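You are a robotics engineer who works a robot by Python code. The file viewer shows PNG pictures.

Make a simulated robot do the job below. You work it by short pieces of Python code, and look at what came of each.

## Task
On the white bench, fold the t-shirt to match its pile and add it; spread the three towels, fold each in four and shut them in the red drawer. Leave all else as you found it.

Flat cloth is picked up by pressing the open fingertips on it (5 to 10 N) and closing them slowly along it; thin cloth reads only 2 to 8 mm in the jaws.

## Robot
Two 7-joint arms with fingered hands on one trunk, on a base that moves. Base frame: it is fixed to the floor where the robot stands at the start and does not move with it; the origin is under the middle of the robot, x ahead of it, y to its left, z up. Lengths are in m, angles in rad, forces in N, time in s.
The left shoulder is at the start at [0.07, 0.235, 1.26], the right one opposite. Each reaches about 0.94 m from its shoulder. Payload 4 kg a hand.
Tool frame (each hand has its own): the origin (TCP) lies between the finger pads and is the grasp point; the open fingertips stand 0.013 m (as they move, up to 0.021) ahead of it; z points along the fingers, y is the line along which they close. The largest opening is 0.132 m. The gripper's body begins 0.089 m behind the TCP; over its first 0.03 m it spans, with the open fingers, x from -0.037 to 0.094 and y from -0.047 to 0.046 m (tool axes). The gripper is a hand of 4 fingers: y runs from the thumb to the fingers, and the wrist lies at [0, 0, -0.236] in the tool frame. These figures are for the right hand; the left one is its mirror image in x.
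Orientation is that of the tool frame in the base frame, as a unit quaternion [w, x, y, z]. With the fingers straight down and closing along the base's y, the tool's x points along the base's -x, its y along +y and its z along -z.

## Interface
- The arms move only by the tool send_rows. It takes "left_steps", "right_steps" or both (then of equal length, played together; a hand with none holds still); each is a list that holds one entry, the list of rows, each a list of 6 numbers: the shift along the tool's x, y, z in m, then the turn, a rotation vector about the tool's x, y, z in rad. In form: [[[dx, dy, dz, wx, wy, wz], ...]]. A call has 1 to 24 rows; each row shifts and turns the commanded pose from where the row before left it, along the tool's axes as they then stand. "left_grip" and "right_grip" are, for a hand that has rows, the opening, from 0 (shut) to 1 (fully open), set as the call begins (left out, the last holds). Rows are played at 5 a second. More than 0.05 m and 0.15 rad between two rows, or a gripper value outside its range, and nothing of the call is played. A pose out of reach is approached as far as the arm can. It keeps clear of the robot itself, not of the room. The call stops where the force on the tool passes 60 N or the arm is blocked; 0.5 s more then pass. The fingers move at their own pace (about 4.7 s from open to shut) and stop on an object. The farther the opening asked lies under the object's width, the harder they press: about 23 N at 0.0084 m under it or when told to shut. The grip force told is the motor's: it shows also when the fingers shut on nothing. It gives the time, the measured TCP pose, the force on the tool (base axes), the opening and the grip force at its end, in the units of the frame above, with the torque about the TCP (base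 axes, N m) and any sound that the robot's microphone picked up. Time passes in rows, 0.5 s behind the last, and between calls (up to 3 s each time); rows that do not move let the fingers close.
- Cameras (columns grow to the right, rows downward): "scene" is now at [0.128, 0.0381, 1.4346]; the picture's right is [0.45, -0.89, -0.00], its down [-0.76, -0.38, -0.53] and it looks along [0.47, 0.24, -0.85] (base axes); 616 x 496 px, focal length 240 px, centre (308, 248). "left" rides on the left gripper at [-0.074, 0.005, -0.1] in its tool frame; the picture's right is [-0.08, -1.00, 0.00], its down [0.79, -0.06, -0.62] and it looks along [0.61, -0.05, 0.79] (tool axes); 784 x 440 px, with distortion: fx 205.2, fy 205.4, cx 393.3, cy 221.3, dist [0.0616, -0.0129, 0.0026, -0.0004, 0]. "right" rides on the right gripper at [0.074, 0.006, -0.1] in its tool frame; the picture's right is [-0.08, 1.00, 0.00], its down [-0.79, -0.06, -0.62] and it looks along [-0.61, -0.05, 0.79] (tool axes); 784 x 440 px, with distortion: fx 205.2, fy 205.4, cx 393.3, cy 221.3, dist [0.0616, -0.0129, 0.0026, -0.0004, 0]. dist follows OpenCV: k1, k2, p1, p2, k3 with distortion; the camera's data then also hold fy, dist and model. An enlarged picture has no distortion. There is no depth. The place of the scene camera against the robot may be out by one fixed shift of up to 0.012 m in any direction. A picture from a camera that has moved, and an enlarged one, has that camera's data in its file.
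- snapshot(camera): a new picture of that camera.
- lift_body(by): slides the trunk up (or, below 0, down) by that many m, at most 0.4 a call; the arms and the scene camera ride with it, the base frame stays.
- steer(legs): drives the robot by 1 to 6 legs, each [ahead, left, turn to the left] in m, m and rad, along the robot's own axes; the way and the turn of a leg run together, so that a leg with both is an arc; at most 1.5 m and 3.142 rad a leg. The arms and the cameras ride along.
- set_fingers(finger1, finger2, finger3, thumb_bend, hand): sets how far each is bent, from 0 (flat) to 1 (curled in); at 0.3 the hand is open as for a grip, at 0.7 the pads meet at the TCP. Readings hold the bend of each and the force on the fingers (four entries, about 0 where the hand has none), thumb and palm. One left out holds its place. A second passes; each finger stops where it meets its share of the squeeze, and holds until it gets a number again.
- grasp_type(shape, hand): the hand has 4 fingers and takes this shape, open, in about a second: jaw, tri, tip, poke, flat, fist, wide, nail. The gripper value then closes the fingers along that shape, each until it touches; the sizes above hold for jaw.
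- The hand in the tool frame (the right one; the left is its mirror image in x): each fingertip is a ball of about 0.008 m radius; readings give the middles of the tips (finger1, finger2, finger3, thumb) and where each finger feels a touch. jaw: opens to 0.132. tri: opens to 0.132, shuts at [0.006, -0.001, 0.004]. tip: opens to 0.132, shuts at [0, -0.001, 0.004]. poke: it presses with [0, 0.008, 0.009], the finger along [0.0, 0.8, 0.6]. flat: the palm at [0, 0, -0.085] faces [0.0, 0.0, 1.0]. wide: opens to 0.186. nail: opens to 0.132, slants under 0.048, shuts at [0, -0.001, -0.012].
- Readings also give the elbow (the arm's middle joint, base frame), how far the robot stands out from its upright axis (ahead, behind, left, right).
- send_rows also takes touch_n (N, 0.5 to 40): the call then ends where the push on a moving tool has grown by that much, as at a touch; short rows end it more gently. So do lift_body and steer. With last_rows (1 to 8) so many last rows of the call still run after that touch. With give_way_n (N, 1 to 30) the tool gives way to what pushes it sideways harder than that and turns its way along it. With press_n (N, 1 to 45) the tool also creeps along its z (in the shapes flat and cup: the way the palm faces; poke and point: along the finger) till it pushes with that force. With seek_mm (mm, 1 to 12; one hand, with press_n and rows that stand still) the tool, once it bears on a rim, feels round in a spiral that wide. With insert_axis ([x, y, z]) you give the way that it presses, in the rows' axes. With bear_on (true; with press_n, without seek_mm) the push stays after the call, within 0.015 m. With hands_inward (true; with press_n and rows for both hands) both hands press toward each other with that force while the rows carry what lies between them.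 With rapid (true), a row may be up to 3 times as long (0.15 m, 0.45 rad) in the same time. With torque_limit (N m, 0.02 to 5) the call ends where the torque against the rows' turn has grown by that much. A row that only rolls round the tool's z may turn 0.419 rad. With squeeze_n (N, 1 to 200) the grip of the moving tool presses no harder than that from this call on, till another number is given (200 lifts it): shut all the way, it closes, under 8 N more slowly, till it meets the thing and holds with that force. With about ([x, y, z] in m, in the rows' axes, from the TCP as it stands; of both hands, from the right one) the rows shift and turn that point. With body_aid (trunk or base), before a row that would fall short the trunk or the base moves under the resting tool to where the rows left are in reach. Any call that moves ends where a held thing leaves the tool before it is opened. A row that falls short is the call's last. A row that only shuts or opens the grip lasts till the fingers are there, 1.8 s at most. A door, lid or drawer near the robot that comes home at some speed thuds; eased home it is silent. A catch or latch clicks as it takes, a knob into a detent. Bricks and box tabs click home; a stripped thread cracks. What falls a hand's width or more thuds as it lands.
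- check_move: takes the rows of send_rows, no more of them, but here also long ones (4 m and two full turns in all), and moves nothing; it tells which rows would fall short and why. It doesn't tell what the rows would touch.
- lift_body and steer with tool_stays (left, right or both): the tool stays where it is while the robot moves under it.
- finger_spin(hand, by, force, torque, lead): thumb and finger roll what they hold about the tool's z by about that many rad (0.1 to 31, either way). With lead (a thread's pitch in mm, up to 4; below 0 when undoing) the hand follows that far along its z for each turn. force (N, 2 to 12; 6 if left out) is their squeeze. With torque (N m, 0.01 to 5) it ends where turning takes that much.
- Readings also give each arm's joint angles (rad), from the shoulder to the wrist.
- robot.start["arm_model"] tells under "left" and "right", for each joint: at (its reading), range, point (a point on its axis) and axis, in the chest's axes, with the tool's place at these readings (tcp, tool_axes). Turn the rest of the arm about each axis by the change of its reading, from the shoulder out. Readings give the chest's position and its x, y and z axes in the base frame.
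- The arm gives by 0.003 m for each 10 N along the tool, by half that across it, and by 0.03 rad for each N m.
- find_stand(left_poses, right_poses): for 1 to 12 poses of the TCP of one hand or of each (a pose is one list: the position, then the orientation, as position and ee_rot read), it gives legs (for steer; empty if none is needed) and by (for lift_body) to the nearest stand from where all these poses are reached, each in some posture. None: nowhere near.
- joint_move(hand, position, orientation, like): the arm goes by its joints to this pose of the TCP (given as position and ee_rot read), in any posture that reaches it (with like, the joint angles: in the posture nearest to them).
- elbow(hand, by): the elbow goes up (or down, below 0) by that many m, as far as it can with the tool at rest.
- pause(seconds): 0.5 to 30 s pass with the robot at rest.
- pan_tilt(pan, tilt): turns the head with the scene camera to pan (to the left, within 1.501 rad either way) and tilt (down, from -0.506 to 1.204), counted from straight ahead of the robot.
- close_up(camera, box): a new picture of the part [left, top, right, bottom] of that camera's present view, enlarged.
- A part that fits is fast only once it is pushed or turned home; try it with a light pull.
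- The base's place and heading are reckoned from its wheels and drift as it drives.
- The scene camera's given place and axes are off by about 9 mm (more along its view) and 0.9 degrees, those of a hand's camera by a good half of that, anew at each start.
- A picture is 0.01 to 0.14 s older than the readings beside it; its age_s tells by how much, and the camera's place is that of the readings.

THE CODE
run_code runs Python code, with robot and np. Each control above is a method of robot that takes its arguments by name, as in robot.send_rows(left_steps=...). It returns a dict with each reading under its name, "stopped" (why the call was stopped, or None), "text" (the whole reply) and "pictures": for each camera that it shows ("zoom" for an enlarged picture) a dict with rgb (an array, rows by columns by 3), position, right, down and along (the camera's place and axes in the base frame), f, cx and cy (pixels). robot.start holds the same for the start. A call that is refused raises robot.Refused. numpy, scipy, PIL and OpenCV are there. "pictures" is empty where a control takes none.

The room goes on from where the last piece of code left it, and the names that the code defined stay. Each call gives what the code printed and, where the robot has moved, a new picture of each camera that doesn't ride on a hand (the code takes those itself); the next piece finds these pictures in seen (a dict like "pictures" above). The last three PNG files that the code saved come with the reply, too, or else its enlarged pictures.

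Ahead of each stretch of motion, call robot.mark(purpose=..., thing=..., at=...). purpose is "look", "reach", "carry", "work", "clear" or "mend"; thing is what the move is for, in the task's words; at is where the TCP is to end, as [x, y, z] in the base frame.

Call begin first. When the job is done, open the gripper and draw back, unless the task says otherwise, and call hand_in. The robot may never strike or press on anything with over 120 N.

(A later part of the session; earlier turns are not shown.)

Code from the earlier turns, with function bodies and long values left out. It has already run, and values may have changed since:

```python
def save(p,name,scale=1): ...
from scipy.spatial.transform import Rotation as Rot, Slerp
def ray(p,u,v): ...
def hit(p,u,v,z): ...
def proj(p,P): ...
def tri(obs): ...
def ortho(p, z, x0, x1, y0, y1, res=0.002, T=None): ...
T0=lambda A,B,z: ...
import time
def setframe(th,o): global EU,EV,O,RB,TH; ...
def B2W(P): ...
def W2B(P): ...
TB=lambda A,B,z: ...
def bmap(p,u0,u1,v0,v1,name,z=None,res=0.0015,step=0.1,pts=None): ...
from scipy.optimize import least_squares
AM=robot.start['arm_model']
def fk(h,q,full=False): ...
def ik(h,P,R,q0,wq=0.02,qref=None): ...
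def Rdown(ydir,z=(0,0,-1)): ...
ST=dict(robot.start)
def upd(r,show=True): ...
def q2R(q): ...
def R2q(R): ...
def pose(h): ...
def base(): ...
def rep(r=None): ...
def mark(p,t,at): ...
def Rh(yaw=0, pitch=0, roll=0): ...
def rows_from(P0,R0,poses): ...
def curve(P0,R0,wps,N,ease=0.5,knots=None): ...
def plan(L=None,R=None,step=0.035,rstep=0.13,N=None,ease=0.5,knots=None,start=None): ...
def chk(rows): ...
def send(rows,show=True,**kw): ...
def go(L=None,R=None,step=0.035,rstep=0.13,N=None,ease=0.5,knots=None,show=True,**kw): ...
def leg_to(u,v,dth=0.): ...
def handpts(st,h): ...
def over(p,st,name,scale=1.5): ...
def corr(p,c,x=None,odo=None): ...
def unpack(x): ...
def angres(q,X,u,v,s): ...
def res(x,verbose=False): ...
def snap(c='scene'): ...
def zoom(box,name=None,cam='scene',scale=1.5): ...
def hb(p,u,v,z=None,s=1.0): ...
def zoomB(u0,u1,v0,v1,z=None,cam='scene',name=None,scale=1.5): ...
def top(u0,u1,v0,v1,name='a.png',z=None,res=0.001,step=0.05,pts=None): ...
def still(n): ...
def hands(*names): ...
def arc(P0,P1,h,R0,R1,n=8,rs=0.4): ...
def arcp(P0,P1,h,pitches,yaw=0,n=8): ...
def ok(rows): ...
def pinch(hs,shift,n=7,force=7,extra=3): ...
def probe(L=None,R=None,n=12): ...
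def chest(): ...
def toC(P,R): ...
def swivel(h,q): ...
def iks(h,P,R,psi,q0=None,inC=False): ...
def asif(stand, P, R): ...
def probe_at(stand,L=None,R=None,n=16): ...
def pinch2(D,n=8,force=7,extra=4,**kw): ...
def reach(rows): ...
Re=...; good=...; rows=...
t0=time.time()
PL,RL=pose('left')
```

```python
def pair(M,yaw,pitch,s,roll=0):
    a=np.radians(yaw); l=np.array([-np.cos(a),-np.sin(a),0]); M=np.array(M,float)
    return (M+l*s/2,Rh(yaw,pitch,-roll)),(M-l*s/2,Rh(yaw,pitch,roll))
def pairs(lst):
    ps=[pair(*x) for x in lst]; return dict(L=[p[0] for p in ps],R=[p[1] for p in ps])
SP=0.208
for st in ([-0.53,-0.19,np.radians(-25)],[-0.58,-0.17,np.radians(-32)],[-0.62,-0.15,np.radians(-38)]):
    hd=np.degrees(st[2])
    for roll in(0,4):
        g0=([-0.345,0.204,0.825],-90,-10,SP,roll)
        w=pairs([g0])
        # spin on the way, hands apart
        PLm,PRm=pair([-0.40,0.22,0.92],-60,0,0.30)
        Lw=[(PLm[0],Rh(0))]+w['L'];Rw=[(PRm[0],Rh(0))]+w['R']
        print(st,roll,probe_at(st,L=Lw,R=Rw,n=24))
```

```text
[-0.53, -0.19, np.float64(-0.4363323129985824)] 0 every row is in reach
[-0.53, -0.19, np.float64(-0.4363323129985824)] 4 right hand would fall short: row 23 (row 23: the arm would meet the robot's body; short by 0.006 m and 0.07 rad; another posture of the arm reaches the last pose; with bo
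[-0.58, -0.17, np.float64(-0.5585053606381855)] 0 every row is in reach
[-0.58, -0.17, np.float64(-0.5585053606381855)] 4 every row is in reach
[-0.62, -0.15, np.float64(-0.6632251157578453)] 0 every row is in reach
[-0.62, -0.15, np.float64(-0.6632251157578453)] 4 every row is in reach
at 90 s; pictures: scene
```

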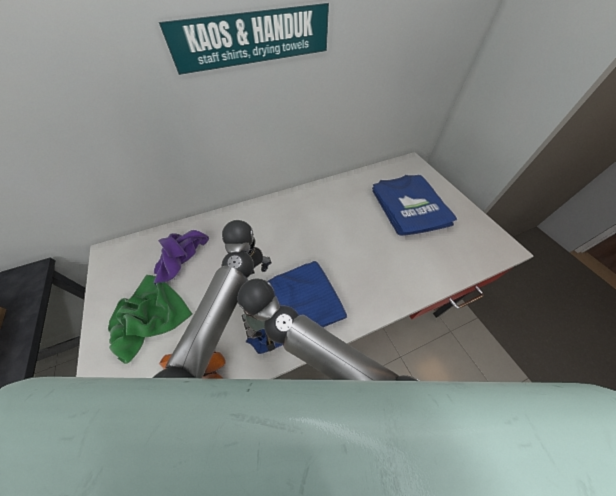

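```python
def probe_seq(stand,Ls,Rs):
    # one row per waypoint (long rows are allowed in the check)
    rows={}
    for h,w in(('left',Ls),('right',Rs)):
        if w is None: continue
        w=[asif(stand,*x) for x in w] if stand is not None else w
        rows[h]=rows_from(*pose(h),[(np.array(a,float),b_) for a,b_ in w])
    t=robot.check_move(**{h+'_steps':[x] for h,x in rows.items()})['text']
    return ' | '.join(l[:190] for l in t.split('\n') if 'fingertips' not in l)
def dens(lst,k=3):
    out=[lst[0]]
    for a,b_ in zip(lst[:-1],lst[1:]):
        for i in range(1,k+1):
            t=i/k; out.append(tuple((1-t)*np.array(x,float)+t*np.array(y,float) for x,y in zip(a,b_)))
    return out
for st in ([-0.58,-0.17,np.radians(-32)],[-0.60,-0.16,np.radians(-36)]):
    hd=np.degrees(st[2])
    lift=[([-0.345,0.204,0.825],-90,-10,SP,0),([-0.35,0.204,0.90],-90,2,SP,4),([-0.35,0.21,1.0],-80,14,SP,7),([-0.345,0.22,1.10],-60,28,SP,8),([-0.33,0.25,1.19],hd,42,SP,8)]
    w=pairs(dens(lift,4))
    PLm,PRm=pair([-0.40,0.22,0.92],-60,0,0.30)
    print(probe_seq(st,[(PLm[0],Rh(30)),(PLm[0],Rh(-30))]+w['L'],[(PRm[0],Rh(30)),(PRm[0],Rh(-30))]+w['R']))
```

```text
left hand would fall short: row 7, 8, 9, 10, 11, 12, 13, 14, 15, 16, 17, 18, 19 (row 7: the arm would meet the robot's body; short by 0.013 m and 0.035 rad; another posture of the arm reache
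left hand would fall short: row 7 (row 7: the arm would meet the robot's body; short by 0.012 m and 0.035 rad; another posture of the arm reaches the last pose; with body_aid the robot looks
at 90 s; pictures: scene
```

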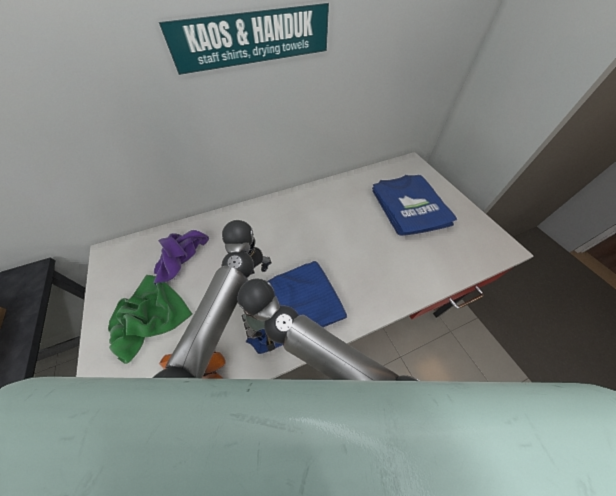

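```python
for st in ([-0.60,-0.16,np.radians(-36)],[-0.61,-0.15,np.radians(-40)],[-0.585,-0.16,np.radians(-37)]):
    hd=np.degrees(st[2])
    lift=[([-0.345,0.204,0.825],-90,-10,SP,0),([-0.362,0.206,0.90],-88,2,SP,4),([-0.38,0.215,1.0],-76,14,SP,7),([-0.37,0.225,1.10],-58,28,SP,8),([-0.33,0.24,1.19],hd,42,SP,8)]
    w=pairs(dens(lift,4))
    PLm,PRm=pair([-0.40,0.22,0.92],-60,0,0.30)
    print(probe_seq(st,[(PLm[0],Rh(30)),(PLm[0],Rh(-30))]+w['L'],[(PRm[0],Rh(30)),(PRm[0],Rh(-30))]+w['R']))
```

```text
left hand would fall short: row 7 (row 7: the arm would meet the robot's body; short by 0.013 m and 0.035 rad; another posture of the arm reaches the last pose; with body_aid the robot looks
left hand would fall short: row 7, 19 (row 7: the arm would meet the robot's body; short by 0.009 m and 0.017 rad; the last pose is in reach with the trunk moved by -0.2 m; with body_aid the
left hand would fall short: row 7, 19 (row 7: the arm would meet the robot's body; short by 0.01 m and 0.035 rad; the last pose is in reach with the trunk moved by -0.2 m; with body_aid the
at 90 s; pictures: scene
```

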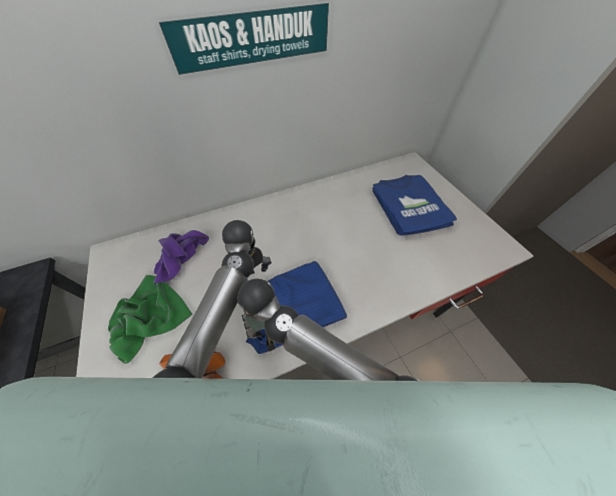

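```python
t0=time.time()
mark('reach','folded t-shirt',[-0.345,0.308,0.83])
r=upd(robot.steer(legs=[leg_to(-0.60,-0.16,np.radians(-36))]))
PL,RL=pose('left');PR,RR=pose('right')
(a,Ra),(b_,Rb)=pair([-0.348,0.204,0.885],-90,-6,SP+0.01)
rows=plan(L=[((PL+a)/2+[-0.01,0.02,0.01],Rh(-8)),(a,Ra)],R=[((PR+b_)/2+[0.01,-0.02,0.01],Rh(-8)),(b_,Rb)],N=23,knots=[0,0.5,1],ease=0.1)
if ok(rows):
    send(rows,left_grip=0.40,right_grip=0.40)
    hands()
    p=top(-0.8,0.1,-0.05,0.5,z=0.815,res=0.001)
print(time.time()-t0)
```

```text
t=92.6 stopped=None base=[-0.596 -0.164 -0.616] chestz=1.450
  l P=[-0.4613  0.3729  0.9412] y=[-0.98  0.21 -0.  ] z=[ 0.02  0.1  -0.99] F=[-0.1 -0.7  0.8] op=0.0503 gf=0.0 ff=[0.0, 0.0, 0.0, 0.0, 0.1, 0.1] q=[ 0.12  0.07 -0.22  1.74  0.16 -1.76  2.04]
  r P=[-0.5006  0.1927  0.9415] y=[-0.98  0.21  0.  ] z=[ 0.02  0.1  -0.99] F=[-0.1 -0.4 -0.1] op=0.0501 gf=0.0 ff=[0.1, 0.1, 0.0, 0.1, 0.0, 0.1] q=[ 0.15 -0.06 -1.06  1.72  0.22 -1.76 -1.13]
23 rows: every row is in reach
left fingertips at the last pose, as now bent (base frame): [[0.605, 0.825, 0.876], [0.626, 0.833, 0.877], [0.648, 0.841, 0.876], [0.603, 0.897, 0.885]]
right fingertips at the last pose, as now bent (base frame): [[0.443, 0.766, 0.877], [0.422, 0.759, 0.877], [0.4, 0.751, 0.877], [0.399, 0.822, 0.885]]
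t=98.3 stopped=None base=[-0.596 -0.165 -0.616] chestz=1.449
  l P=[-0.3479  0.3124  0.8859] y=[ 0.99  0.   -0.11] z=[-0.11  0.   -0.99] F=[-0.1 -0.3  0.6] op=0.0523 gf=0.2 ff=[0.0, 0.0, 0.0, 0.1, 0.1, 0.0] q=[ 0.43 -0.13 -0.18  1.13 -0.95 -1.71  0.22]
  r P=[-0.348   0.0936  0.8854] y=[ 0.99  0.   -0.11] z=[-0.11  0.   -0.99] F=[ 0.2 -0.4  0. ] op=0.0515 gf=0.1 ff=[0.1, 0.1, 0.1, 0.0, 0.1, 0.0] q=[ 0.04  0.15 -0.83  1.78  1.16 -1.82  0.65]
   left joints allow a turn about the tool's z of [3.665, -4.538]
   right joints allow a turn about the tool's z of [2.443, -4.363]
11.172491073608398
at 98 s; pictures: scene, h.png, a.png
```

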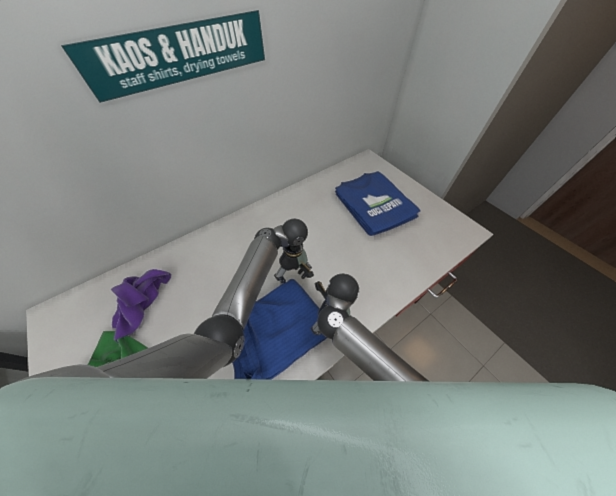

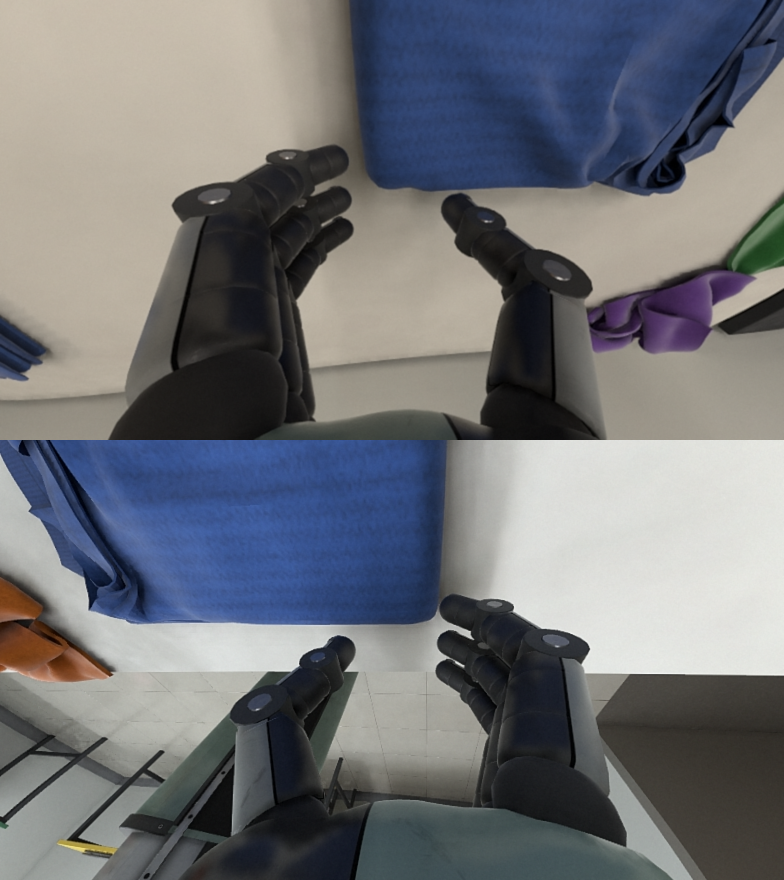

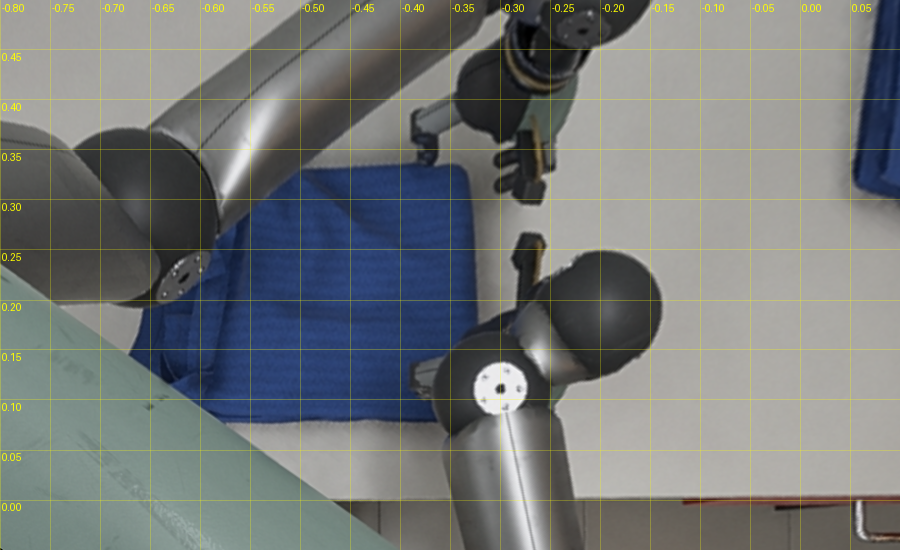

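```python
t0=time.time()
Lp=snap('left');Rp=snap('right')
for z in(0.808,0.818):
    print(z,'L',hb(Lp,366,165,z),hb(Lp,352,50,z),hb(Lp,440,190,z),'R',hb(Rp,440,160,z),hb(Rp,445,40,z),hb(Rp,370,184,z))
```

```text
0.808 L [-0.3318  0.3198  0.808 ] [-0.3233  0.2452  0.808 ] [-0.4045  0.3428  0.808 ] R [-0.3165  0.0938  0.808 ] [-0.3192  0.1716  0.808 ] [-0.3831  0.0714  0.808 ]
0.818 L [-0.3318  0.3155  0.818 ] [-0.3238  0.2452  0.818 ] [-0.4003  0.3371  0.818 ] R [-0.3174  0.0979  0.818 ] [-0.32    0.1713  0.818 ] [-0.3803  0.0767  0.818 ]
at 98 s; pictures: none, as the robot has not moved
```

```python
t0=time.time()
gl=np.array([-0.353,0.311,0.826]); gr=np.array([-0.340,0.103,0.826])
rows=plan(L=[(gl,Rh(-88,-10))],R=[(gr,Rh(-90,-10))],N=6)
if ok(rows):
    send(rows)
    send({'left':still(5),'right':still(5)},press_n=6)
    hands('a.png')
print(time.time()-t0)
```

```text
6 rows: every row is in reach
left fingertips at the last pose, as now bent (base frame): [[0.604, 0.828, 0.814], [0.625, 0.837, 0.815], [0.646, 0.846, 0.815], [0.599, 0.901, 0.828]]
right fingertips at the last pose, as now bent (base frame): [[0.455, 0.761, 0.816], [0.433, 0.754, 0.816], [0.412, 0.746, 0.816], [0.41, 0.817, 0.828]]
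t=100.0 stopped=None base=[-0.596 -0.165 -0.616] chestz=1.449
  l P=[-0.3528  0.3116  0.8255] y=[ 0.98  0.03 -0.17] z=[-0.17 -0.   -0.99] F=[-0.3 -0.1  1.1] op=0.0523 gf=0.1 ff=[0.1, 0.1, 0.0, 0.1, 0.0, 0.0] q=[ 0.52 -0.07 -0.41  0.87 -0.78 -1.5   0.24]
  r P=[-0.3389  0.1035  0.8261] y=[ 0.98  0.   -0.17] z=[-0.17  0.   -0.98] F=[ 0.6 -0.1  0. ] op=0.0515 gf=0.2 ff=[0.0, 0.1, 0.0, 0.1, 0.0, 0.0] q=[-0.07 -0.14 -0.45  1.56  1.06 -1.59  0.34]
   left joints allow a turn about the tool's z of [4.887, -2.793]
   right joints allow a turn about the tool's z of [0.0, -5.411]
t=101.7 stopped=stopped in row 5 (right hand): the arm was blocked (upper arm on the robot's body); the commanded pose is now the measured one base=[-0.596 -0.165 -0.616] chestz=1.449
  l P=[-0.3535  0.3115  0.8224] y=[ 0.99  0.03 -0.17] z=[-0.17 -0.   -0.99] F=[ 0.2 -0.2  1.7] op=0.0523 gf=0.0 ff=[0.6, 0.1, 0.0, 0.0, 0.0, 0.1] q=[ 0.52 -0.06 -0.41  0.86 -0.78 -1.48  0.23]
  r P=[-0.3382  0.1026  0.8201] y=[ 0.99  0.   -0.16] z=[-0.16  0.   -0.99] F=[-0.4 -0.8  3.3] op=0.0524 gf=0.1 ff=[0.3, 0.4, 2.4, 0.0, 0.1, 0.1] q=[-0.08 -0.15 -0.43  1.54  1.05 -1.56  0.33]
   left_mean force [-0.45, -0.28, 2.05]
   left_touch [[-0.0241, 0.0353, 0.0153], None, None, None]
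   right_mean force [0.05, 0.11, 1.68]
   right_touch [[0.021, 0.0345, 0.0152], None, [-0.0235, 0.0336, 0.0154], None]
   left joints allow a turn about the tool's z of [4.887, -2.618]
   right joints allow a turn about the tool's z of [0.0, -5.585]
   the right upper arm leant on something, up to 60 N 
   hardest press of base, trunk or arm so far 60 N
   stops so far 1
   stopped in row 5 (right hand) the arm was blocked (upper arm on the robot's body); the commanded pose is now the measured one
85.2098217010498
at 102 s; hardest press of base, trunk or arm so far: 60 N; pictures: scene, a.png
```

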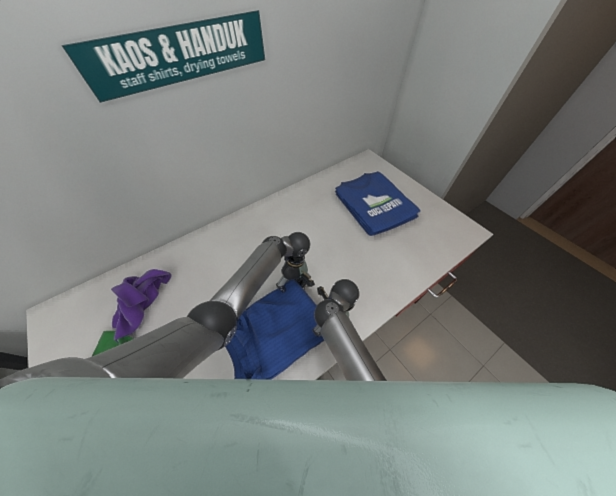

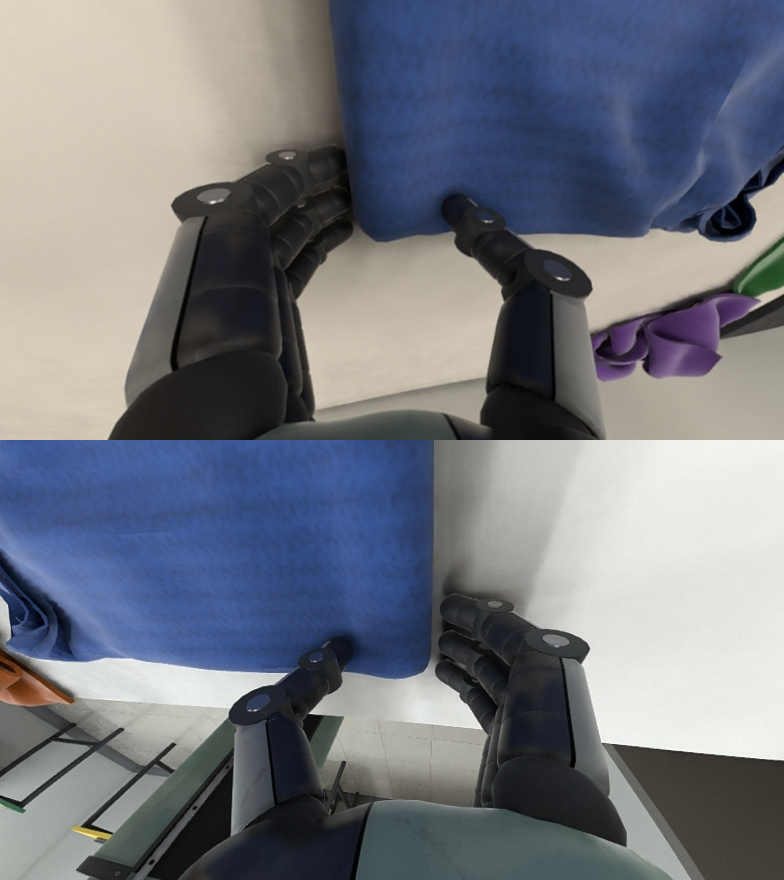

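```python
def ik5(h,P,R,q5,q0=None,inC=False):
    Pc,Rc=(P,R) if inC else toC(P,R); rng=np.array(AM[h]['range']); q0=np.array(ST[h+'_joint angles'] if q0 is None else q0,float)
    def f(q):
        p,r=fk(h,q); return np.r_[(p-Pc)*10,Rot.from_matrix(r@Rc.T).as_rotvec()*2,0.3*(q[4]-q5)]
    s=least_squares(f,np.clip(q0,rng[:,0]+1e-3,rng[:,1]-1e-3),bounds=(rng[:,0],rng[:,1]))
    p,r,pts,_=fk(h,s.x,True)
    return s.x,np.linalg.norm(p-Pc),pts[3]
print(ST['text'][:400]); print(ST['left_elbow'],ST['right_elbow'],ST['right_joint angles'])
for h in('right','left'):
    P,R=pose(h); q=np.array(ST[h+'_joint angles'])
    for sgn in(-1,1):
        q=np.array(ST[h+'_joint angles'])
        for q5 in np.arange(q[4],sgn*1.47,sgn*0.2):
            q,e,el=ik5(h,P,R,q5,q); print(h,q.round(2),round(e,4),el.round(3))
```

```text
time_s: 101.7
left_position: [0.6128, 0.8681, 0.8224]
left_ee_rot: [-0.083, 0.979, 0.187, -0.015]
left_force: [-0.1, -0.3, 1.7]
left_mean force: [-0.45, -0.28, 2.05]
left_torque: [0.01, -0.04, 0.01]
left_opening: 0.0523
left_gripper_force: 0.0
left_shape: jaw
left_bend: [0.54, 0.54, 0.54, 0.54]
left_finger forces: [0.6, 0.1, 0.0, 0.0, 0.0, 0.1]
left_fingertips: [[-0.023, 0.0338, 0.0065], [0.0001, 
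[0.3949, 1.0618, 1.1642] [0.1082, 0.7572, 1.107] [-0.077, -0.154, -0.433, 1.543, 1.052, -1.557, 0.326]
right [-0.07 -0.16 -0.43  1.53  1.05 -1.56  0.33] 0.0 [ 0.072 -0.168 -0.342]
right [-0.1  -0.14 -0.42  1.57  0.85 -1.56  0.51] 0.0 [ 0.063 -0.176 -0.343]
right [-0.12 -0.13 -0.39  1.59  0.65 -1.57  0.68] 0.0 [ 0.055 -0.181 -0.344]
right [-0.14 -0.12 -0.36  1.62  0.45 -1.57  0.84] 0.0 [ 0.049 -0.184 -0.344]
right [-0.15 -0.12 -0.32  1.63  0.25 -1.57  1.01] 0.0 [ 0.045 -0.186 -0.344]
right [-0.16 -0.12 -0.28  1.63  0.05 -1.57  1.16] 0.0 [ 0.043 -0.187 -0.344]
right [-0.16 -0.12 -0.24  1.63 -0.15 -1.57  1.32] 0.0 [ 0.044 -0.188 -0.344]
right [-0.15 -0.12 -0.19  1.62 -0.35 -1.57  1.48] 0.0 [ 0.047 -0.188 -0.345]
right [-0.13 -0.13 -0.15  1.61 -0.55 -1.57  1.64] 0.0 [ 0.053 -0.187 -0.345]
right [-0.11 -0.13 -0.12  1.58 -0.75 -1.57  1.81] 0.0 [ 0.061 -0.188 -0.345]
right [-0.08 -0.13 -0.09  1.55 -0.95 -1.56  1.99] 0.0 [ 0.071 -0.189 -0.345]
right [-0.04 -0.12 -0.08  1.51 -1.15 -1.55  2.18] 0.0 [ 0.085 -0.192 -0.345]
right [ 0.01 -0.1  -0.09  1.46 -1.35 -1.52  2.39] 0.0 [ 0.102 -0.2   -0.345]
right [-0.07 -0.16 -0.43  1.53  1.05 -1.56  0.33] 0.0 [ 0.072 -0.168 -0.342]
right [-0.04 -0.19 -0.42  1.48  1.25 -1.54  0.13] 0.0 [ 0.083 -0.157 -0.339]
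right [-0.   -0.26 -0.36  1.43  1.45 -1.48 -0.13] 0.0 [ 0.095 -0.135 -0.332]
left [ 0.53 -0.06 -0.42  0.83 -0.78 -1.47  0.23] 0.0 [ 0.268  0.2   -0.282]
left [ 0.62 -0.05 -0.5   0.73 -0.98 -1.37  0.46] 0.0 [ 0.289  0.203 -0.265]
left [ 0.77 -0.03 -0.8   0.57 -1.18 -1.08  0.77] 0.0 [ 0.324  0.202 -0.231]
left [ 0.95 -0.05 -1.35  0.49 -1.25 -0.56  1.08] 0.0006 [ 0.351  0.185 -0.194]
left [ 0.53 -0.06 -0.42  0.83 -0.78 -1.47  0.23] 0.0 [ 0.268  0.2   -0.282]
left [ 0.48 -0.08 -0.4   0.9  -0.58 -1.51  0.03] 0.0 [ 0.253  0.196 -0.291]
left [ 0.45 -0.09 -0.4   0.95 -0.38 -1.54 -0.15] 0.0 [ 0.242  0.192 -0.297]
left [ 0.42 -0.1  -0.42  0.97 -0.18 -1.55 -0.33] 0.0 [ 0.235  0.188 -0.301]
left [ 0.41 -0.11 -0.44  0.98  0.02 -1.55 -0.5 ] 0.0 [ 0.231  0.183 -0.302]
left [ 0.41 -0.13 -0.46  0.97  0.22 -1.55 -0.68] 0.0 [ 0.23   0.176 -0.301]
left [ 0.42 -0.16 -0.47  0.94  0.42 -1.53 -0.86] 0.0 [ 0.231  0.167 -0.299]
left [ 0.44 -0.19 -0.46  0.89  0.62 -1.5  -1.05] 0.0 [ 0.235  0.155 -0.294]
left [ 0.46 -0.24 -0.42  0.82  0.82 -1.45 -1.25] 0.0 [ 0.242  0.138 -0.284]
left [ 0.51 -0.32 -0.29  0.7   1.02 -1.33 -1.49] 0.0 [ 0.254  0.115 -0.268]
left [ 0.57 -0.4  -0.1   0.61  1.15 -1.16 -1.68] 0.0005 [ 0.266  0.096 -0.249]
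left [ 0.57 -0.4  -0.1   0.63  1.16 -1.16 -1.7 ] 0.0019 [ 0.264  0.096 -0.251]
at 102 s; hardest press of base, trunk or arm so far: 60 N; pictures: none, as the robot has not moved
```

```python
t0=time.time()
PL,RL=pose('left');PR,RR=pose('right')
Rn=Rh(-90,-4.5); ft=np.array([0,0.0345,0.013]); Pn=PR+RR@ft-Rn@ft+[-0.002,0,0.0005]
for nm,h,P,R in(('R now','right',PR,RR),('R new','right',Pn,Rn),('R shut','right',Pn+[-0.023,0,-0.002],Rn),('L now','left',PL,RL),('L shut','left',PL+[-0.023,0,-0.003],RL)):
    q,e,el=ik5(h,P,R,ST[h+'_joint angles'][4]); print(nm,P,q.round(2),el.round(3))
mark('mend','folded t-shirt',Pn)
rows=plan(R=[(Pn,Rn)],N=3)
if ok(rows):
    send(rows)
print(toC(W2B(ST['right_elbow']),np.eye(3))[0],time.time()-t0)
```

```text
R now [-0.3382  0.1026  0.8201] [-0.07 -0.16 -0.43  1.53  1.05 -1.56  0.33] [ 0.072 -0.168 -0.342]
R new [-0.3417  0.1027  0.8178] [-0.07 -0.11 -0.54  1.54  1.05 -1.51  0.44] [ 0.069 -0.183 -0.344]
R shut [-0.3647  0.1027  0.8158] [-0.09 -0.11 -0.59  1.54  1.05 -1.49  0.49] [ 0.062 -0.179 -0.344]
L now [-0.3535  0.3115  0.8224] [ 0.53 -0.06 -0.42  0.83 -0.78 -1.47  0.23] [ 0.268  0.2   -0.282]
L shut [-0.3765  0.3115  0.8194] [ 0.46 -0.03 -0.38  0.95 -0.78 -1.51  0.2 ] [ 0.246  0.212 -0.297]
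3 rows: every row is in reach
right fingertips at the last pose, as now bent (base frame): [[0.454, 0.762, 0.81], [0.433, 0.754, 0.81], [0.411, 0.747, 0.81], [0.409, 0.82, 0.816]]
t=103.0 stopped=None base=[-0.596 -0.165 -0.616] chestz=1.449
  l P=[-0.3533  0.3114  0.8225] y=[ 0.99  0.03 -0.17] z=[-0.17 -0.   -0.99] F=[ 0.3 -0.1  1.9] op=0.0525 gf=0.1 ff=[0.6, 0.1, 0.0, 0.1, 0.0, 0.1] q=[ 0.52 -0.06 -0.41  0.86 -0.78 -1.48  0.23]
  r P=[-0.3412  0.1028  0.8178] y=[ 1.    0.   -0.09] z=[-0.09  0.   -1.  ] F=[ 0.7 -0.7  2.7] op=0.0532 gf=0.2 ff=[0.1, 0.0, 0.1, 0.0, 0.0, 0.1] q=[-0.07 -0.12 -0.54  1.54  1.11 -1.51  0.38]
   left_touch [[-0.0246, 0.0354, 0.0148], None, None, None]
   right joints allow a turn about the tool's z of [0.0, -6.283]
   hardest press of base, trunk or arm so far 60 N
   stops so far 1
[ 0.0689 -0.179  -0.344 ] 35.70502066612244
at 103 s; hardest press of base, trunk or arm so far: 60 N; pictures: scene
```

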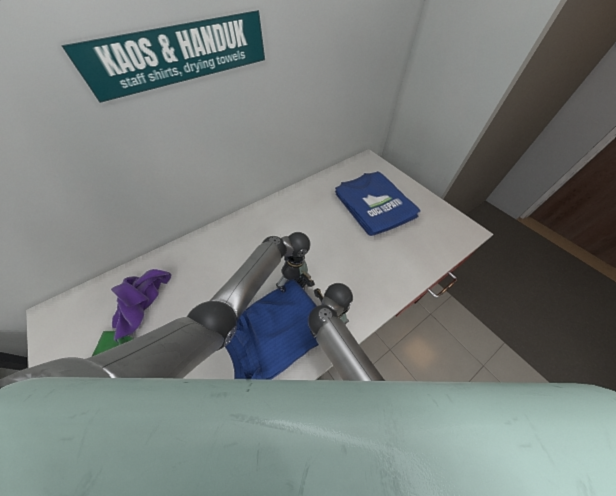

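```python
P,R=pose('right'); q=np.array(ST['right_joint angles'])
for q5 in np.arange(1.1,-1.45,-0.25):
    q,e,el=ik5('right',P,R,q5,q); print(q.round(2),round(e,4),el.round(4))
```

```text
[-0.07 -0.12 -0.53  1.53  1.1  -1.51  0.38] 0.0 [ 0.0708 -0.1777 -0.3435]
[-0.1  -0.08 -0.53  1.58  0.85 -1.53  0.62] 0.0 [ 0.0612 -0.1928 -0.3457]
[-0.12 -0.05 -0.5   1.61  0.6  -1.54  0.85] 0.0 [ 0.0534 -0.2026 -0.3466]
[-0.13 -0.04 -0.46  1.63  0.35 -1.54  1.06] 0.0 [ 0.0482 -0.209  -0.347 ]
[-0.14 -0.03 -0.42  1.64  0.1  -1.54  1.26] 0.0 [ 0.046  -0.2129 -0.3472]
[-0.14 -0.03 -0.37  1.64 -0.15 -1.54  1.46] 0.0 [ 0.0473 -0.215  -0.3474]
[-0.13 -0.03 -0.32  1.63 -0.4  -1.54  1.67] 0.0 [ 0.0523 -0.216  -0.3477]
[-0.1  -0.03 -0.28  1.6  -0.65 -1.53  1.88] 0.0 [ 0.0613 -0.2169 -0.3479]
[-0.07 -0.03 -0.26  1.57 -0.9  -1.53  2.11] 0.0 [ 0.0747 -0.2187 -0.348 ]
[-0.01 -0.01 -0.26  1.52 -1.15 -1.5   2.36] 0.0 [ 0.0936 -0.2239 -0.3472]
[ 0.09  0.06 -0.36  1.46 -1.4  -1.4   2.7 ] 0.0 [ 0.1268 -0.2448 -0.3431]
at 103 s; hardest press of base, trunk or arm so far: 60 N; pictures: none, as the robot has not moved
```

```python
t0=time.time()
try:
    r=upd(robot.elbow(hand='right',by=-0.004))
except robot.Refused as e: print('refused',e)
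def elb(): return {h:toC(W2B(ST[h+'_elbow']),np.eye(3))[0].round(3) for h in('left','right')}
print(elb(),time.time()-t0)
```

```text
t=103.8 stopped=None base=[-0.596 -0.165 -0.616] chestz=1.449
  l P=[-0.3535  0.3113  0.8224] y=[ 0.98  0.03 -0.17] z=[-0.17 -0.   -0.99] F=[ 0.1 -0.5  1.6] op=0.0526 gf=0.0 ff=[0.5, 0.0, 0.1, 0.0, 0.0, 0.1] q=[ 0.52 -0.06 -0.42  0.86 -0.78 -1.48  0.23]
  r P=[-0.3411  0.1028  0.818 ] y=[ 1.    0.   -0.09] z=[-0.09 -0.   -1.  ] F=[ 0.9 -0.7  3.2] op=0.0523 gf=0.0 ff=[0.0, 0.0, 0.1, 0.0, 0.0, 0.0] q=[-0.07 -0.12 -0.53  1.54  1.1  -1.51  0.38]
   left_touch [[-0.026, 0.0352, 0.0148], None, None, None]
   hardest press of base, trunk or arm so far 60 N
   stops so far 1
{'left': array([ 0.264,  0.201, -0.285]), 'right': array([ 0.069, -0.178, -0.343])} 26.706422090530396
at 104 s; hardest press of base, trunk or arm so far: 60 N; pictures: scene
```

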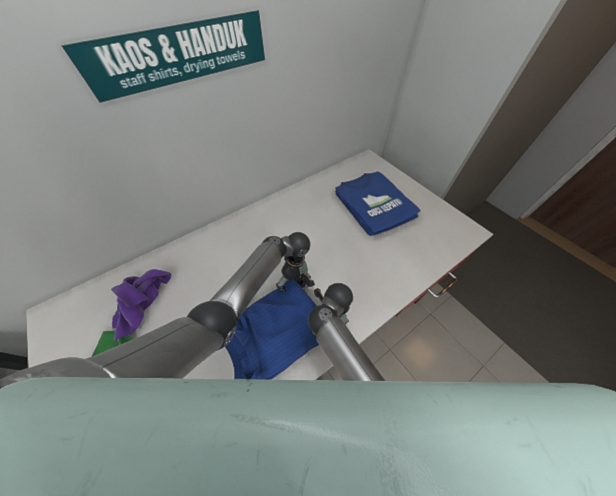

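```python
t0=time.time()
print(ST['text'][:200],'...',ST['text'][-400:])
r=upd(robot.elbow(hand='right',by=-0.02))
print(r['text'][:200],'...',r['text'][-300:])
print(elb(),time.time()-t0)
```

```text
time_s: 103.8
left_position: [0.6127, 0.868, 0.8224]
left_ee_rot: [-0.084, 0.979, 0.187, -0.015]
left_force: [-0.4, -0.3, 1.6]
left_torque: [-0.04, -0.05, 0.01]
left_opening: 0.0526
left_gripper_force ... , -1.511, 0.375]
right_elbow: [0.105, 0.7488, 1.106]
trunk travel left (down, up): [-0.929, 0.011]
robot x, y, heading: [0.0827, 0.9346, -0.27]
stands out: [0.6, 0.29, 0.3, 0.3]
chest position: [0.0875, 0.9388, 1.4492]
chest axes: [[0.9631, -0.269, -0.0024], [0.269, 0.9631, 0.0], [0.0023, -0.0007, 1.0]]
head pan, tilt: [0.002, 0.951]
hardest press of base, trunk or arm so far: 60 N
stops so far: 1
t=104.9 stopped=None base=[-0.596 -0.165 -0.616] chestz=1.449
  l P=[-0.3535  0.3113  0.8222] y=[ 0.98  0.03 -0.17] z=[-0.17 -0.   -0.99] F=[-0.1 -0.3  1.2] op=0.0524 gf=0.0 ff=[0.0, 0.0, 0.1, 0.1, 0.0, 0.0] q=[ 0.52 -0.06 -0.42  0.86 -0.78 -1.48  0.23]
  r P=[-0.3411  0.1029  0.8179] y=[ 1.    0.   -0.09] z=[-0.09 -0.   -1.  ] F=[ 1.  -0.6  2.8] op=0.0533 gf=0.0 ff=[0.0, 0.0, 0.0, 0.0, 0.0, 0.0] q=[-0.08 -0.12 -0.53  1.54  1.1  -1.51  0.38]
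   hardest press of base, trunk or arm so far 60 N
   stops so far 1
time_s: 104.9
left_position: [0.6127, 0.868, 0.8222]
left_ee_rot: [-0.084, 0.979, 0.187, -0.015]
left_force: [-0.3, 0.0, 1.2]
left_torque: [-0.03, -0.05, 0.01]
left_opening: 0.0524
left_gripper_force: ... ot x, y, heading: [0.0827, 0.9346, -0.27]
stands out: [0.6, 0.29, 0.3, 0.3]
chest position: [0.0876, 0.9389, 1.4492]
chest axes: [[0.9632, -0.2689, -0.0025], [0.2689, 0.9632, 0.0], [0.0024, -0.0007, 1.0]]
head pan, tilt: [0.002, 0.951]
hardest press of base, trunk or arm so far: 60 N
stops so far: 1
{'left': array([ 0.264,  0.201, -0.284]), 'right': array([ 0.069, -0.178, -0.344])} 32.90010070800781
at 105 s; hardest press of base, trunk or arm so far: 60 N; pictures: scene
```

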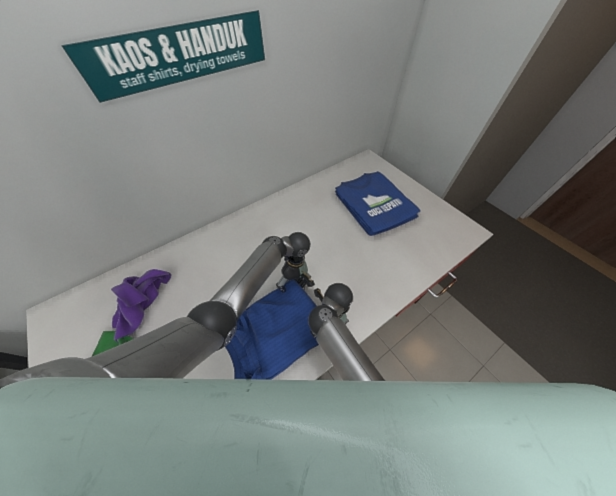

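```python
t0=time.time()
PL,RL=pose('left');PR,RR=pose('right')
eR=(PR+[-0.012,0,0.0],Rh(-88,0.5)); eL=(PL+[-0.022,0,-0.003],Rh(-88,-9))
q,e,el=ik5('right',eR[0]-[0,0,0.003],eR[1],1.12); print(q.round(3),el.round(3))
rows=plan(L=[eL],R=[eR],N=8,ease=0)
if q[1]>-0.10 and ok(rows):
    mark('work','folded t-shirt',eL[0])
    rows={h:x+still(4) for h,x in rows.items()}
    send(rows,press_n=7,left_grip=0,right_grip=0)
    for h in('left','right'):
        t=np.array(ST[h+'_fingertips']); print(h,'gap f2-thumb %.4f'%np.linalg.norm(t[1]-t[3]),t[:,1])
    hands()
print(elb(),time.time()-t0)
```

```text
[-0.057 -0.064 -0.691  1.526  1.12  -1.466  0.49 ] [ 0.071 -0.194 -0.346]
8 rows: every row is in reach
left fingertips at the last pose, as now bent (base frame): [[0.596, 0.85, 0.809], [0.617, 0.858, 0.809], [0.639, 0.867, 0.809], [0.592, 0.922, 0.821]]
right fingertips at the last pose, as now bent (base frame): [[0.451, 0.774, 0.813], [0.43, 0.765, 0.813], [0.408, 0.756, 0.813], [0.403, 0.831, 0.814]]
t=108.7 stopped=None base=[-0.596 -0.165 -0.616] chestz=1.449
  l P=[-0.3737  0.3116  0.8201] y=[ 0.99  0.04 -0.15] z=[-0.15 -0.01 -0.99] F=[ 1.5 -1.1  6.8] op=0.0075 gf=0.5 ff=[0.0, 0.0, 0.1, 0.0, 0.0, 0.0] q=[ 0.46 -0.03 -0.37  0.96 -0.83 -1.5   0.24]
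  r P=[-0.354   0.1033  0.8203] y=[1.   0.03 0.01] z=[ 0.01  0.   -1.  ] F=[-0.9  0.7  6.7] op=0.0120 gf=22.6 ff=[0.0, 0.0, 0.0, 0.0, 0.0, 0.0] q=[-0.05 -0.06 -0.72  1.54  1.21 -1.48  0.43]
   left_mean force [-0.19, -1.72, 6.99]
   right_mean force [0.55, -0.68, 8.27]
   left joints allow a turn about the tool's z of [4.887, -2.967]
   right joints allow a turn about the tool's z of [0.175, -6.283]
   hardest press of base, trunk or arm so far 60 N
   stops so far 1
left gap f2-thumb 0.0320 [ 0.0072  0.0096  0.0013 -0.0224]
right gap f2-thumb 0.0277 [ 0.001   0.0036 -0.0004 -0.0239]
{'left': array([ 0.248,  0.214, -0.298]), 'right': array([ 0.075, -0.194, -0.346])} 151.3591182231903
at 109 s; hardest press of base, trunk or arm so far: 60 N; pictures: scene, h.png
```

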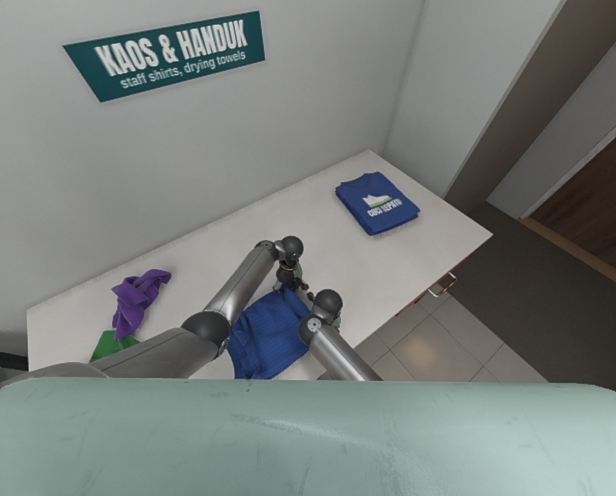

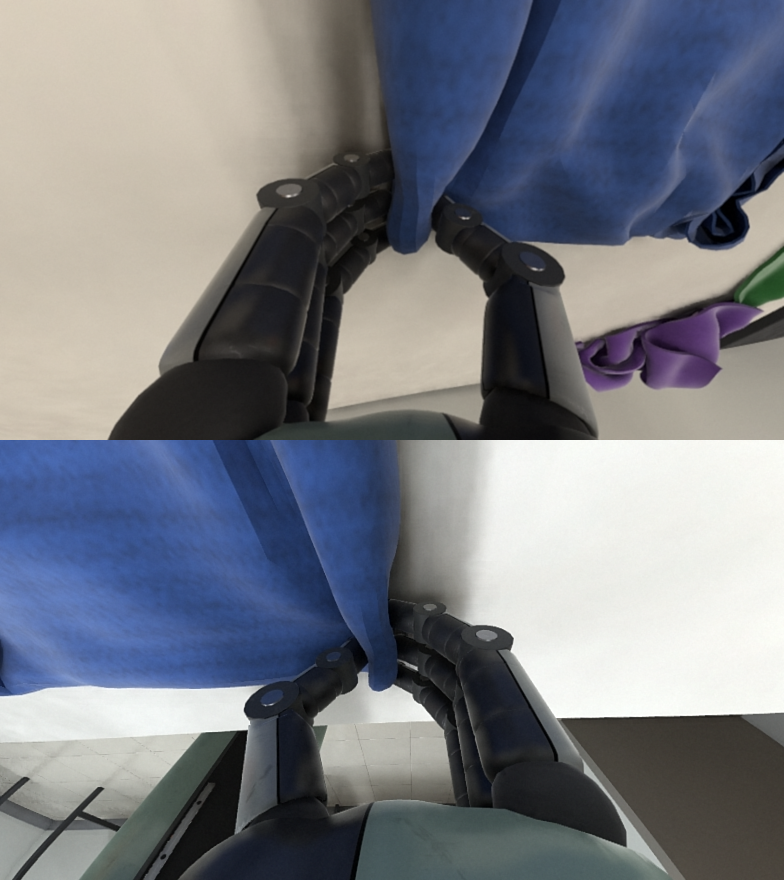

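```python
t0=time.time()
def simrows(rows,verbose=True,start=None):
    out={}
    for h,rs in rows.items():
        P,R=pose(h); q=np.array(ST[h+'_joint angles'],float); rng=np.array(AM[h]['range']); Q=[];E=[];ER=[]
        for r_ in rs:
            P=P+R@np.array(r_[:3]); R=R@Rot.from_rotvec(r_[3:]).as_matrix(); Pc,Rc=toC(P,R); qp=q.copy()
            def f(x):
                p,r=fk(h,x); return np.r_[(p-Pc)*10,Rot.from_matrix(r@Rc.T).as_rotvec()*2,0.01*(x-qp)]
            q=least_squares(f,np.clip(q,rng[:,0]+1e-4,rng[:,1]-1e-4),bounds=(rng[:,0],rng[:,1])).x
            p,r,pts,_=fk(h,q,True); Q.append(q);E.append(pts[3]);ER.append(np.linalg.norm(p-Pc))
        Q=np.array(Q);E=np.array(E); sg=1 if h=='left' else -1
        out[h]=(Q,E)
        if verbose: print(h,'min q2 %.2f at %d, min |elbow y| %.3f, min q6 %.2f, q5 %.2f..%.2f, max err %.4f, lowest elbow %.2f'%(Q[:,1].min(),Q[:,1].argmin()+1,(E[:,1]*sg).min(),Q[:,5].min(),Q[:,4].min(),Q[:,4].max(),max(ER),E[:,2].min()+ST['chest position'][2]),'end',Q[-1].round(2))
    return out
hd=np.degrees(base()[2]); SP=0.209
lift=[([-0.372,0.21,0.875],-84,0,SP,0),([-0.385,0.215,0.965],-70,6,SP,1),([-0.375,0.225,1.08],-50,23,SP,3),([-0.335,0.235,1.185],hd,42,SP,4)]
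rows=plan(**pairs(lift),N=22,ease=0.4)
rows={h:still(2)+x for h,x in rows.items()}
simrows(rows); print(ok(rows))
```

```text
left min q2 -0.40 at 14, min |elbow y| 0.103, min q6 -1.91, q5 -0.99..-0.59, max err 0.0000, lowest elbow 1.11 end [-0.04 -0.19 -0.11  2.49 -0.75 -1.79  0.69]
right min q2 -0.07 at 2, min |elbow y| 0.192, min q6 -2.01, q5 0.71..1.27, max err 0.0000, lowest elbow 1.10 end [ 0.69  0.64 -1.24  2.45  0.74 -1.82  0.59]
24 rows: every row is in reach
left fingertips at the last pose, as now bent (base frame): [[0.573, 0.903, 1.182], [0.584, 0.923, 1.184], [0.574, 0.95, 1.174], [0.563, 0.93, 1.169]]
right fingertips at the last pose, as now bent (base frame): [[0.526, 0.749, 1.183], [0.523, 0.726, 1.183], [0.516, 0.704, 1.179], [0.502, 0.731, 1.167]]
True
at 112 s; hardest press of base, trunk or arm so far: 60 N; pictures: scene
```

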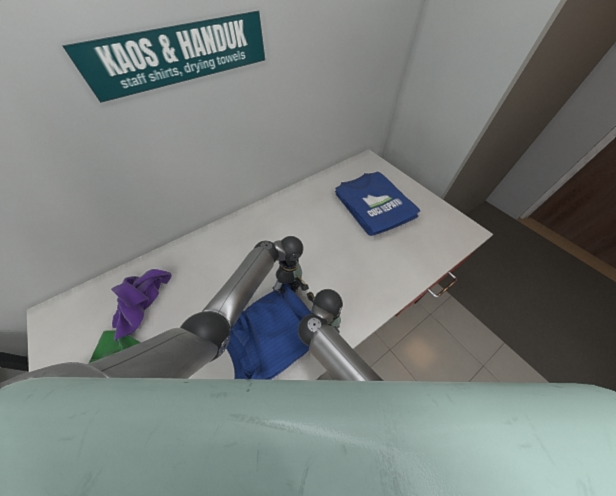

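```python
def dls(h,q,Pc,Rc,it=4):
    rng=np.array(AM[h]['range'])
    for _ in range(it):
        p,r,pts,ax=fk(h,q,True)
        e=np.r_[Pc-p,Rot.from_matrix(Rc@r.T).as_rotvec()*0.25]
        J=np.vstack([np.cross(ax,p-pts).T,ax.T*0.25]); free=np.ones(7,bool)
        for k in range(3):
            Jf=J*free; dq=Jf.T@np.linalg.solve(Jf@Jf.T+1e-5*np.eye(6),e)
            bad=((q+dq<rng[:,0])|(q+dq>rng[:,1]))&free
            if not bad.any(): break
            if k<2: free&=~(bad&((q<=rng[:,0]+1e-3)|(q>=rng[:,1]-1e-3)))
        q=np.clip(q+dq,rng[:,0],rng[:,1])
    p,r,pts,ax=fk(h,q,True)
    return q,np.linalg.norm(Pc-p)+0.25*np.linalg.norm(Rot.from_matrix(Rc@r.T).as_rotvec()),pts[3]
def simposes(h,poses,q=None,stand=None):
    q=np.array(ST[h+'_joint angles'],float) if q is None else np.array(q,float); Q=[];E=[];ER=[]
    for P,R in poses:
        if stand is not None: P,R=asif(stand,P,R)
        q,e,el=dls(h,q,*toC(P,R)); Q.append(q);E.append(el);ER.append(e)
    return np.array(Q),np.array(E),np.array(ER)
def simrows(rows,verbose=True):
    out={}
    for h,rs in rows.items():
        P,R=pose(h); ps=[]
        for r_ in rs:
            P=P+R@np.array(r_[:3]); R=R@Rot.from_rotvec(r_[3:]).as_matrix(); ps.append((P,R))
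        Q,E,ER=simposes(h,ps); sg=1 if h=='left' else -1; out[h]=(Q,E,ER)
        if verbose: print('  sim',h,'min q2 %.2f (row %d), min|elbow y| %.3f, min q6 %.2f, max q4 %.2f, q5 %.2f..%.2f, err %.4f, low elbow %.2f'%(Q[:,1].min(),Q[:,1].argmin()+1,(E[:,1]*sg).min(),Q[:,5].min(),Q[:,3].max(),Q[:,4].min(),Q[:,4].max(),ER.max(),E[:,2].min()+ST['chest position'][2]),'end',Q[-1].round(2))
    return out
def pair2(M,yaw,pitch,s,rl=0,rr=0):
    (a,_),(b_,_)=pair(M,yaw,pitch,s); return (a,Rh(yaw,pitch,rl)),(b_,Rh(yaw,pitch,rr))
def pairs2(lst):
    ps=[pair2(*x) for x in lst]; return dict(L=[p[0] for p in ps],R=[p[1] for p in ps])
for name,lift in dict(
 a=[([-0.372,0.21,0.875],-84,0,SP,0,0),([-0.38,0.22,0.965],-66,4,SP,1,1),([-0.36,0.25,1.08],-44,20,SP,2,2),([-0.31,0.28,1.185],hd,42,SP,2,3)],
 b=[([-0.372,0.21,0.875],-84,0,SP,0,0),([-0.38,0.22,0.965],-66,6,SP,4,4),([-0.36,0.25,1.08],-46,22,SP,4,5),([-0.31,0.28,1.185],hd,42,SP,1,3)],
 c=[([-0.372,0.21,0.875],-82,0,SP,0,0),([-0.385,0.23,0.965],-62,5,SP,3,3),([-0.365,0.27,1.08],-42,21,SP,2,3),([-0.31,0.29,1.185],hd,40,SP,0,2)]).items():
    rows=plan(**pairs2(lift),N=22,ease=0.4); print(name); simrows(rows); print('  ',reach(rows))
```

```text
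a
  sim left min q2 -0.39 (row 15), min|elbow y| 0.106, min q6 -1.96, max q4 2.30, q5 -1.05..-0.86, err 0.0000, low elbow 1.12 end [ 0.15 -0.22 -0.07  2.3  -1.05 -1.87  0.97]
  sim right min q2 -0.01 (row 1), min|elbow y| 0.209, min q6 -2.01, max q4 2.29, q5 0.74..1.35, err 0.0000, low elbow 1.10 end [ 0.6   0.5  -1.05  2.29  0.74 -1.8   0.4 ]
   True
b
  sim left min q2 -0.33 (row 15), min|elbow y| 0.124, min q6 -1.92, max q4 2.31, q5 -1.02..-0.86, err 0.0000, low elbow 1.12 end [ 0.14 -0.21 -0.07  2.31 -0.99 -1.84  0.92]
  sim right min q2 -0.01 (row 1), min|elbow y| 0.209, min q6 -1.98, max q4 2.28, q5 0.94..1.35, err 0.0000, low elbow 1.10 end [ 0.73  0.54 -1.21  2.28  0.95 -1.82  0.34]
   True
c
  sim left min q2 -0.36 (row 16), min|elbow y| 0.118, min q6 -1.93, max q4 2.28, q5 -1.00..-0.86, err 0.0000, low elbow 1.12 end [ 0.17 -0.27 -0.01  2.28 -0.95 -1.86  0.81]
  sim right min q2 -0.01 (row 1), min|elbow y| 0.210, min q6 -1.99, max q4 2.23, q5 0.92..1.33, err 0.0000, low elbow 1.10 end [ 0.73  0.49 -1.17  2.23  0.92 -1.86  0.32]
   True
at 115 s; hardest press of base, trunk or arm so far: 60 N; pictures: scene
```

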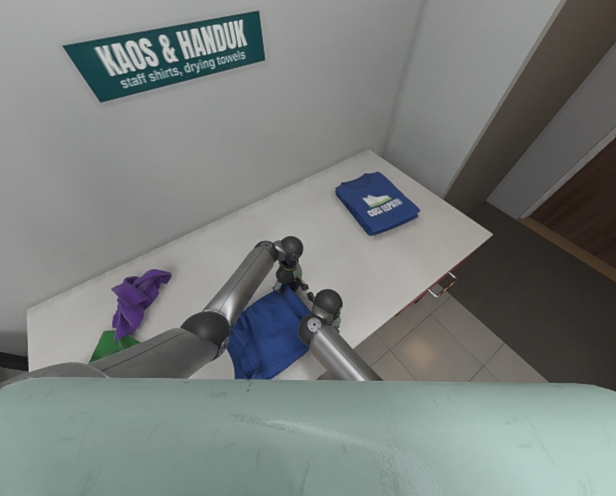

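```python
def pairs3(lst):
    L=[];R=[]
    for M,yaw,s,(pl,rl),(pr,rr) in lst:
        (a,_),(b_,_)=pair(M,yaw,0,s); L.append((a,Rh(yaw,pl,rl))); R.append((b_,Rh(yaw,pr,rr)))
    return dict(L=L,R=R)
def camgap(rows):
    ps={}
    for h,rs in rows.items():
        P,R=pose(h); o=[]
        for r_ in rs:
            P=P+R@np.array(r_[:3]); R=R@Rot.from_rotvec(r_[3:]).as_matrix(); o.append(P+R@np.array([-0.08 if h=='left' else 0.08,0,-0.105]))
        ps[h]=np.array(o)
    return np.linalg.norm(ps['left']-ps['right'],axis=1).min()
cands=dict(
 a=[([-0.372,0.21,0.875],-82,SP,(2,3),(1,2)),([-0.385,0.225,0.965],-62,SP,(16,6),(6,4)),([-0.365,0.26,1.08],-42,SP,(38,5),(22,3)),([-0.31,0.28,1.185],hd,SP,(58,2),(42,2))],
 b=[([-0.372,0.21,0.875],-82,SP,(2,4),(1,3)),([-0.385,0.225,0.965],-60,SP,(20,8),(6,5)),([-0.365,0.26,1.08],-40,SP,(44,6),(22,3)),([-0.31,0.28,1.185],hd,SP,(62,3),(42,2))],
 c=[([-0.372,0.21,0.875],-82,SP,(0,4),(1,3)),([-0.385,0.225,0.965],-60,SP,(12,10),(8,8)),([-0.365,0.26,1.08],-40,SP,(34,10),(26,6)),([-0.31,0.28,1.185],hd,SP,(54,7),(46,4))])
for name,lift in cands.items():
    rows=plan(**pairs3(lift),N=22,ease=0.4); print(name,len(rows['left']),'camgap %.3f'%camgap(rows)); simrows(rows); print('  ',reach(rows))
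```

```text
a 22 camgap 0.048
  sim left min q2 -0.10 (row 9), min|elbow y| 0.199, min q6 -1.65, max q4 2.38, q5 -0.98..-0.83, err 0.0000, low elbow 1.10 end [ 0.39  0.54 -0.65  2.37 -0.93 -1.62  1.75]
  sim right min q2 -0.01 (row 1), min|elbow y| 0.209, min q6 -1.98, max q4 2.28, q5 0.90..1.33, err 0.0000, low elbow 1.10 end [ 0.74  0.54 -1.22  2.28  0.9  -1.83  0.38]
   True
b 22 camgap 0.048
  sim left min q2 -0.02 (row 5), min|elbow y| 0.217, min q6 -1.63, max q4 2.38, q5 -0.95..-0.53, err 0.0000, low elbow 1.10 end [ 0.72  0.74 -1.1   2.37 -0.72 -1.63  1.95]
  sim right min q2 -0.02 (row 1), min|elbow y| 0.209, min q6 -1.96, max q4 2.28, q5 0.88..1.33, err 0.0000, low elbow 1.10 end [ 0.73  0.54 -1.2   2.28  0.88 -1.83  0.39]
   True
c 22 camgap 0.049
  sim left min q2 -0.05 (row 7), min|elbow y| 0.213, min q6 -1.78, max q4 2.34, q5 -0.94..-0.82, err 0.0000, low elbow 1.10 end [ 0.3   0.34 -0.52  2.33 -0.93 -1.78  1.54]
  sim right min q2 -0.01 (row 1), min|elbow y| 0.209, min q6 -1.86, max q4 2.31, q5 0.89..1.33, err 0.0000, low elbow 1.10 end [ 0.71  0.58 -1.24  2.31  0.89 -1.72  0.41]
   True
at 119 s; hardest press of base, trunk or arm so far: 60 N; pictures: scene
```

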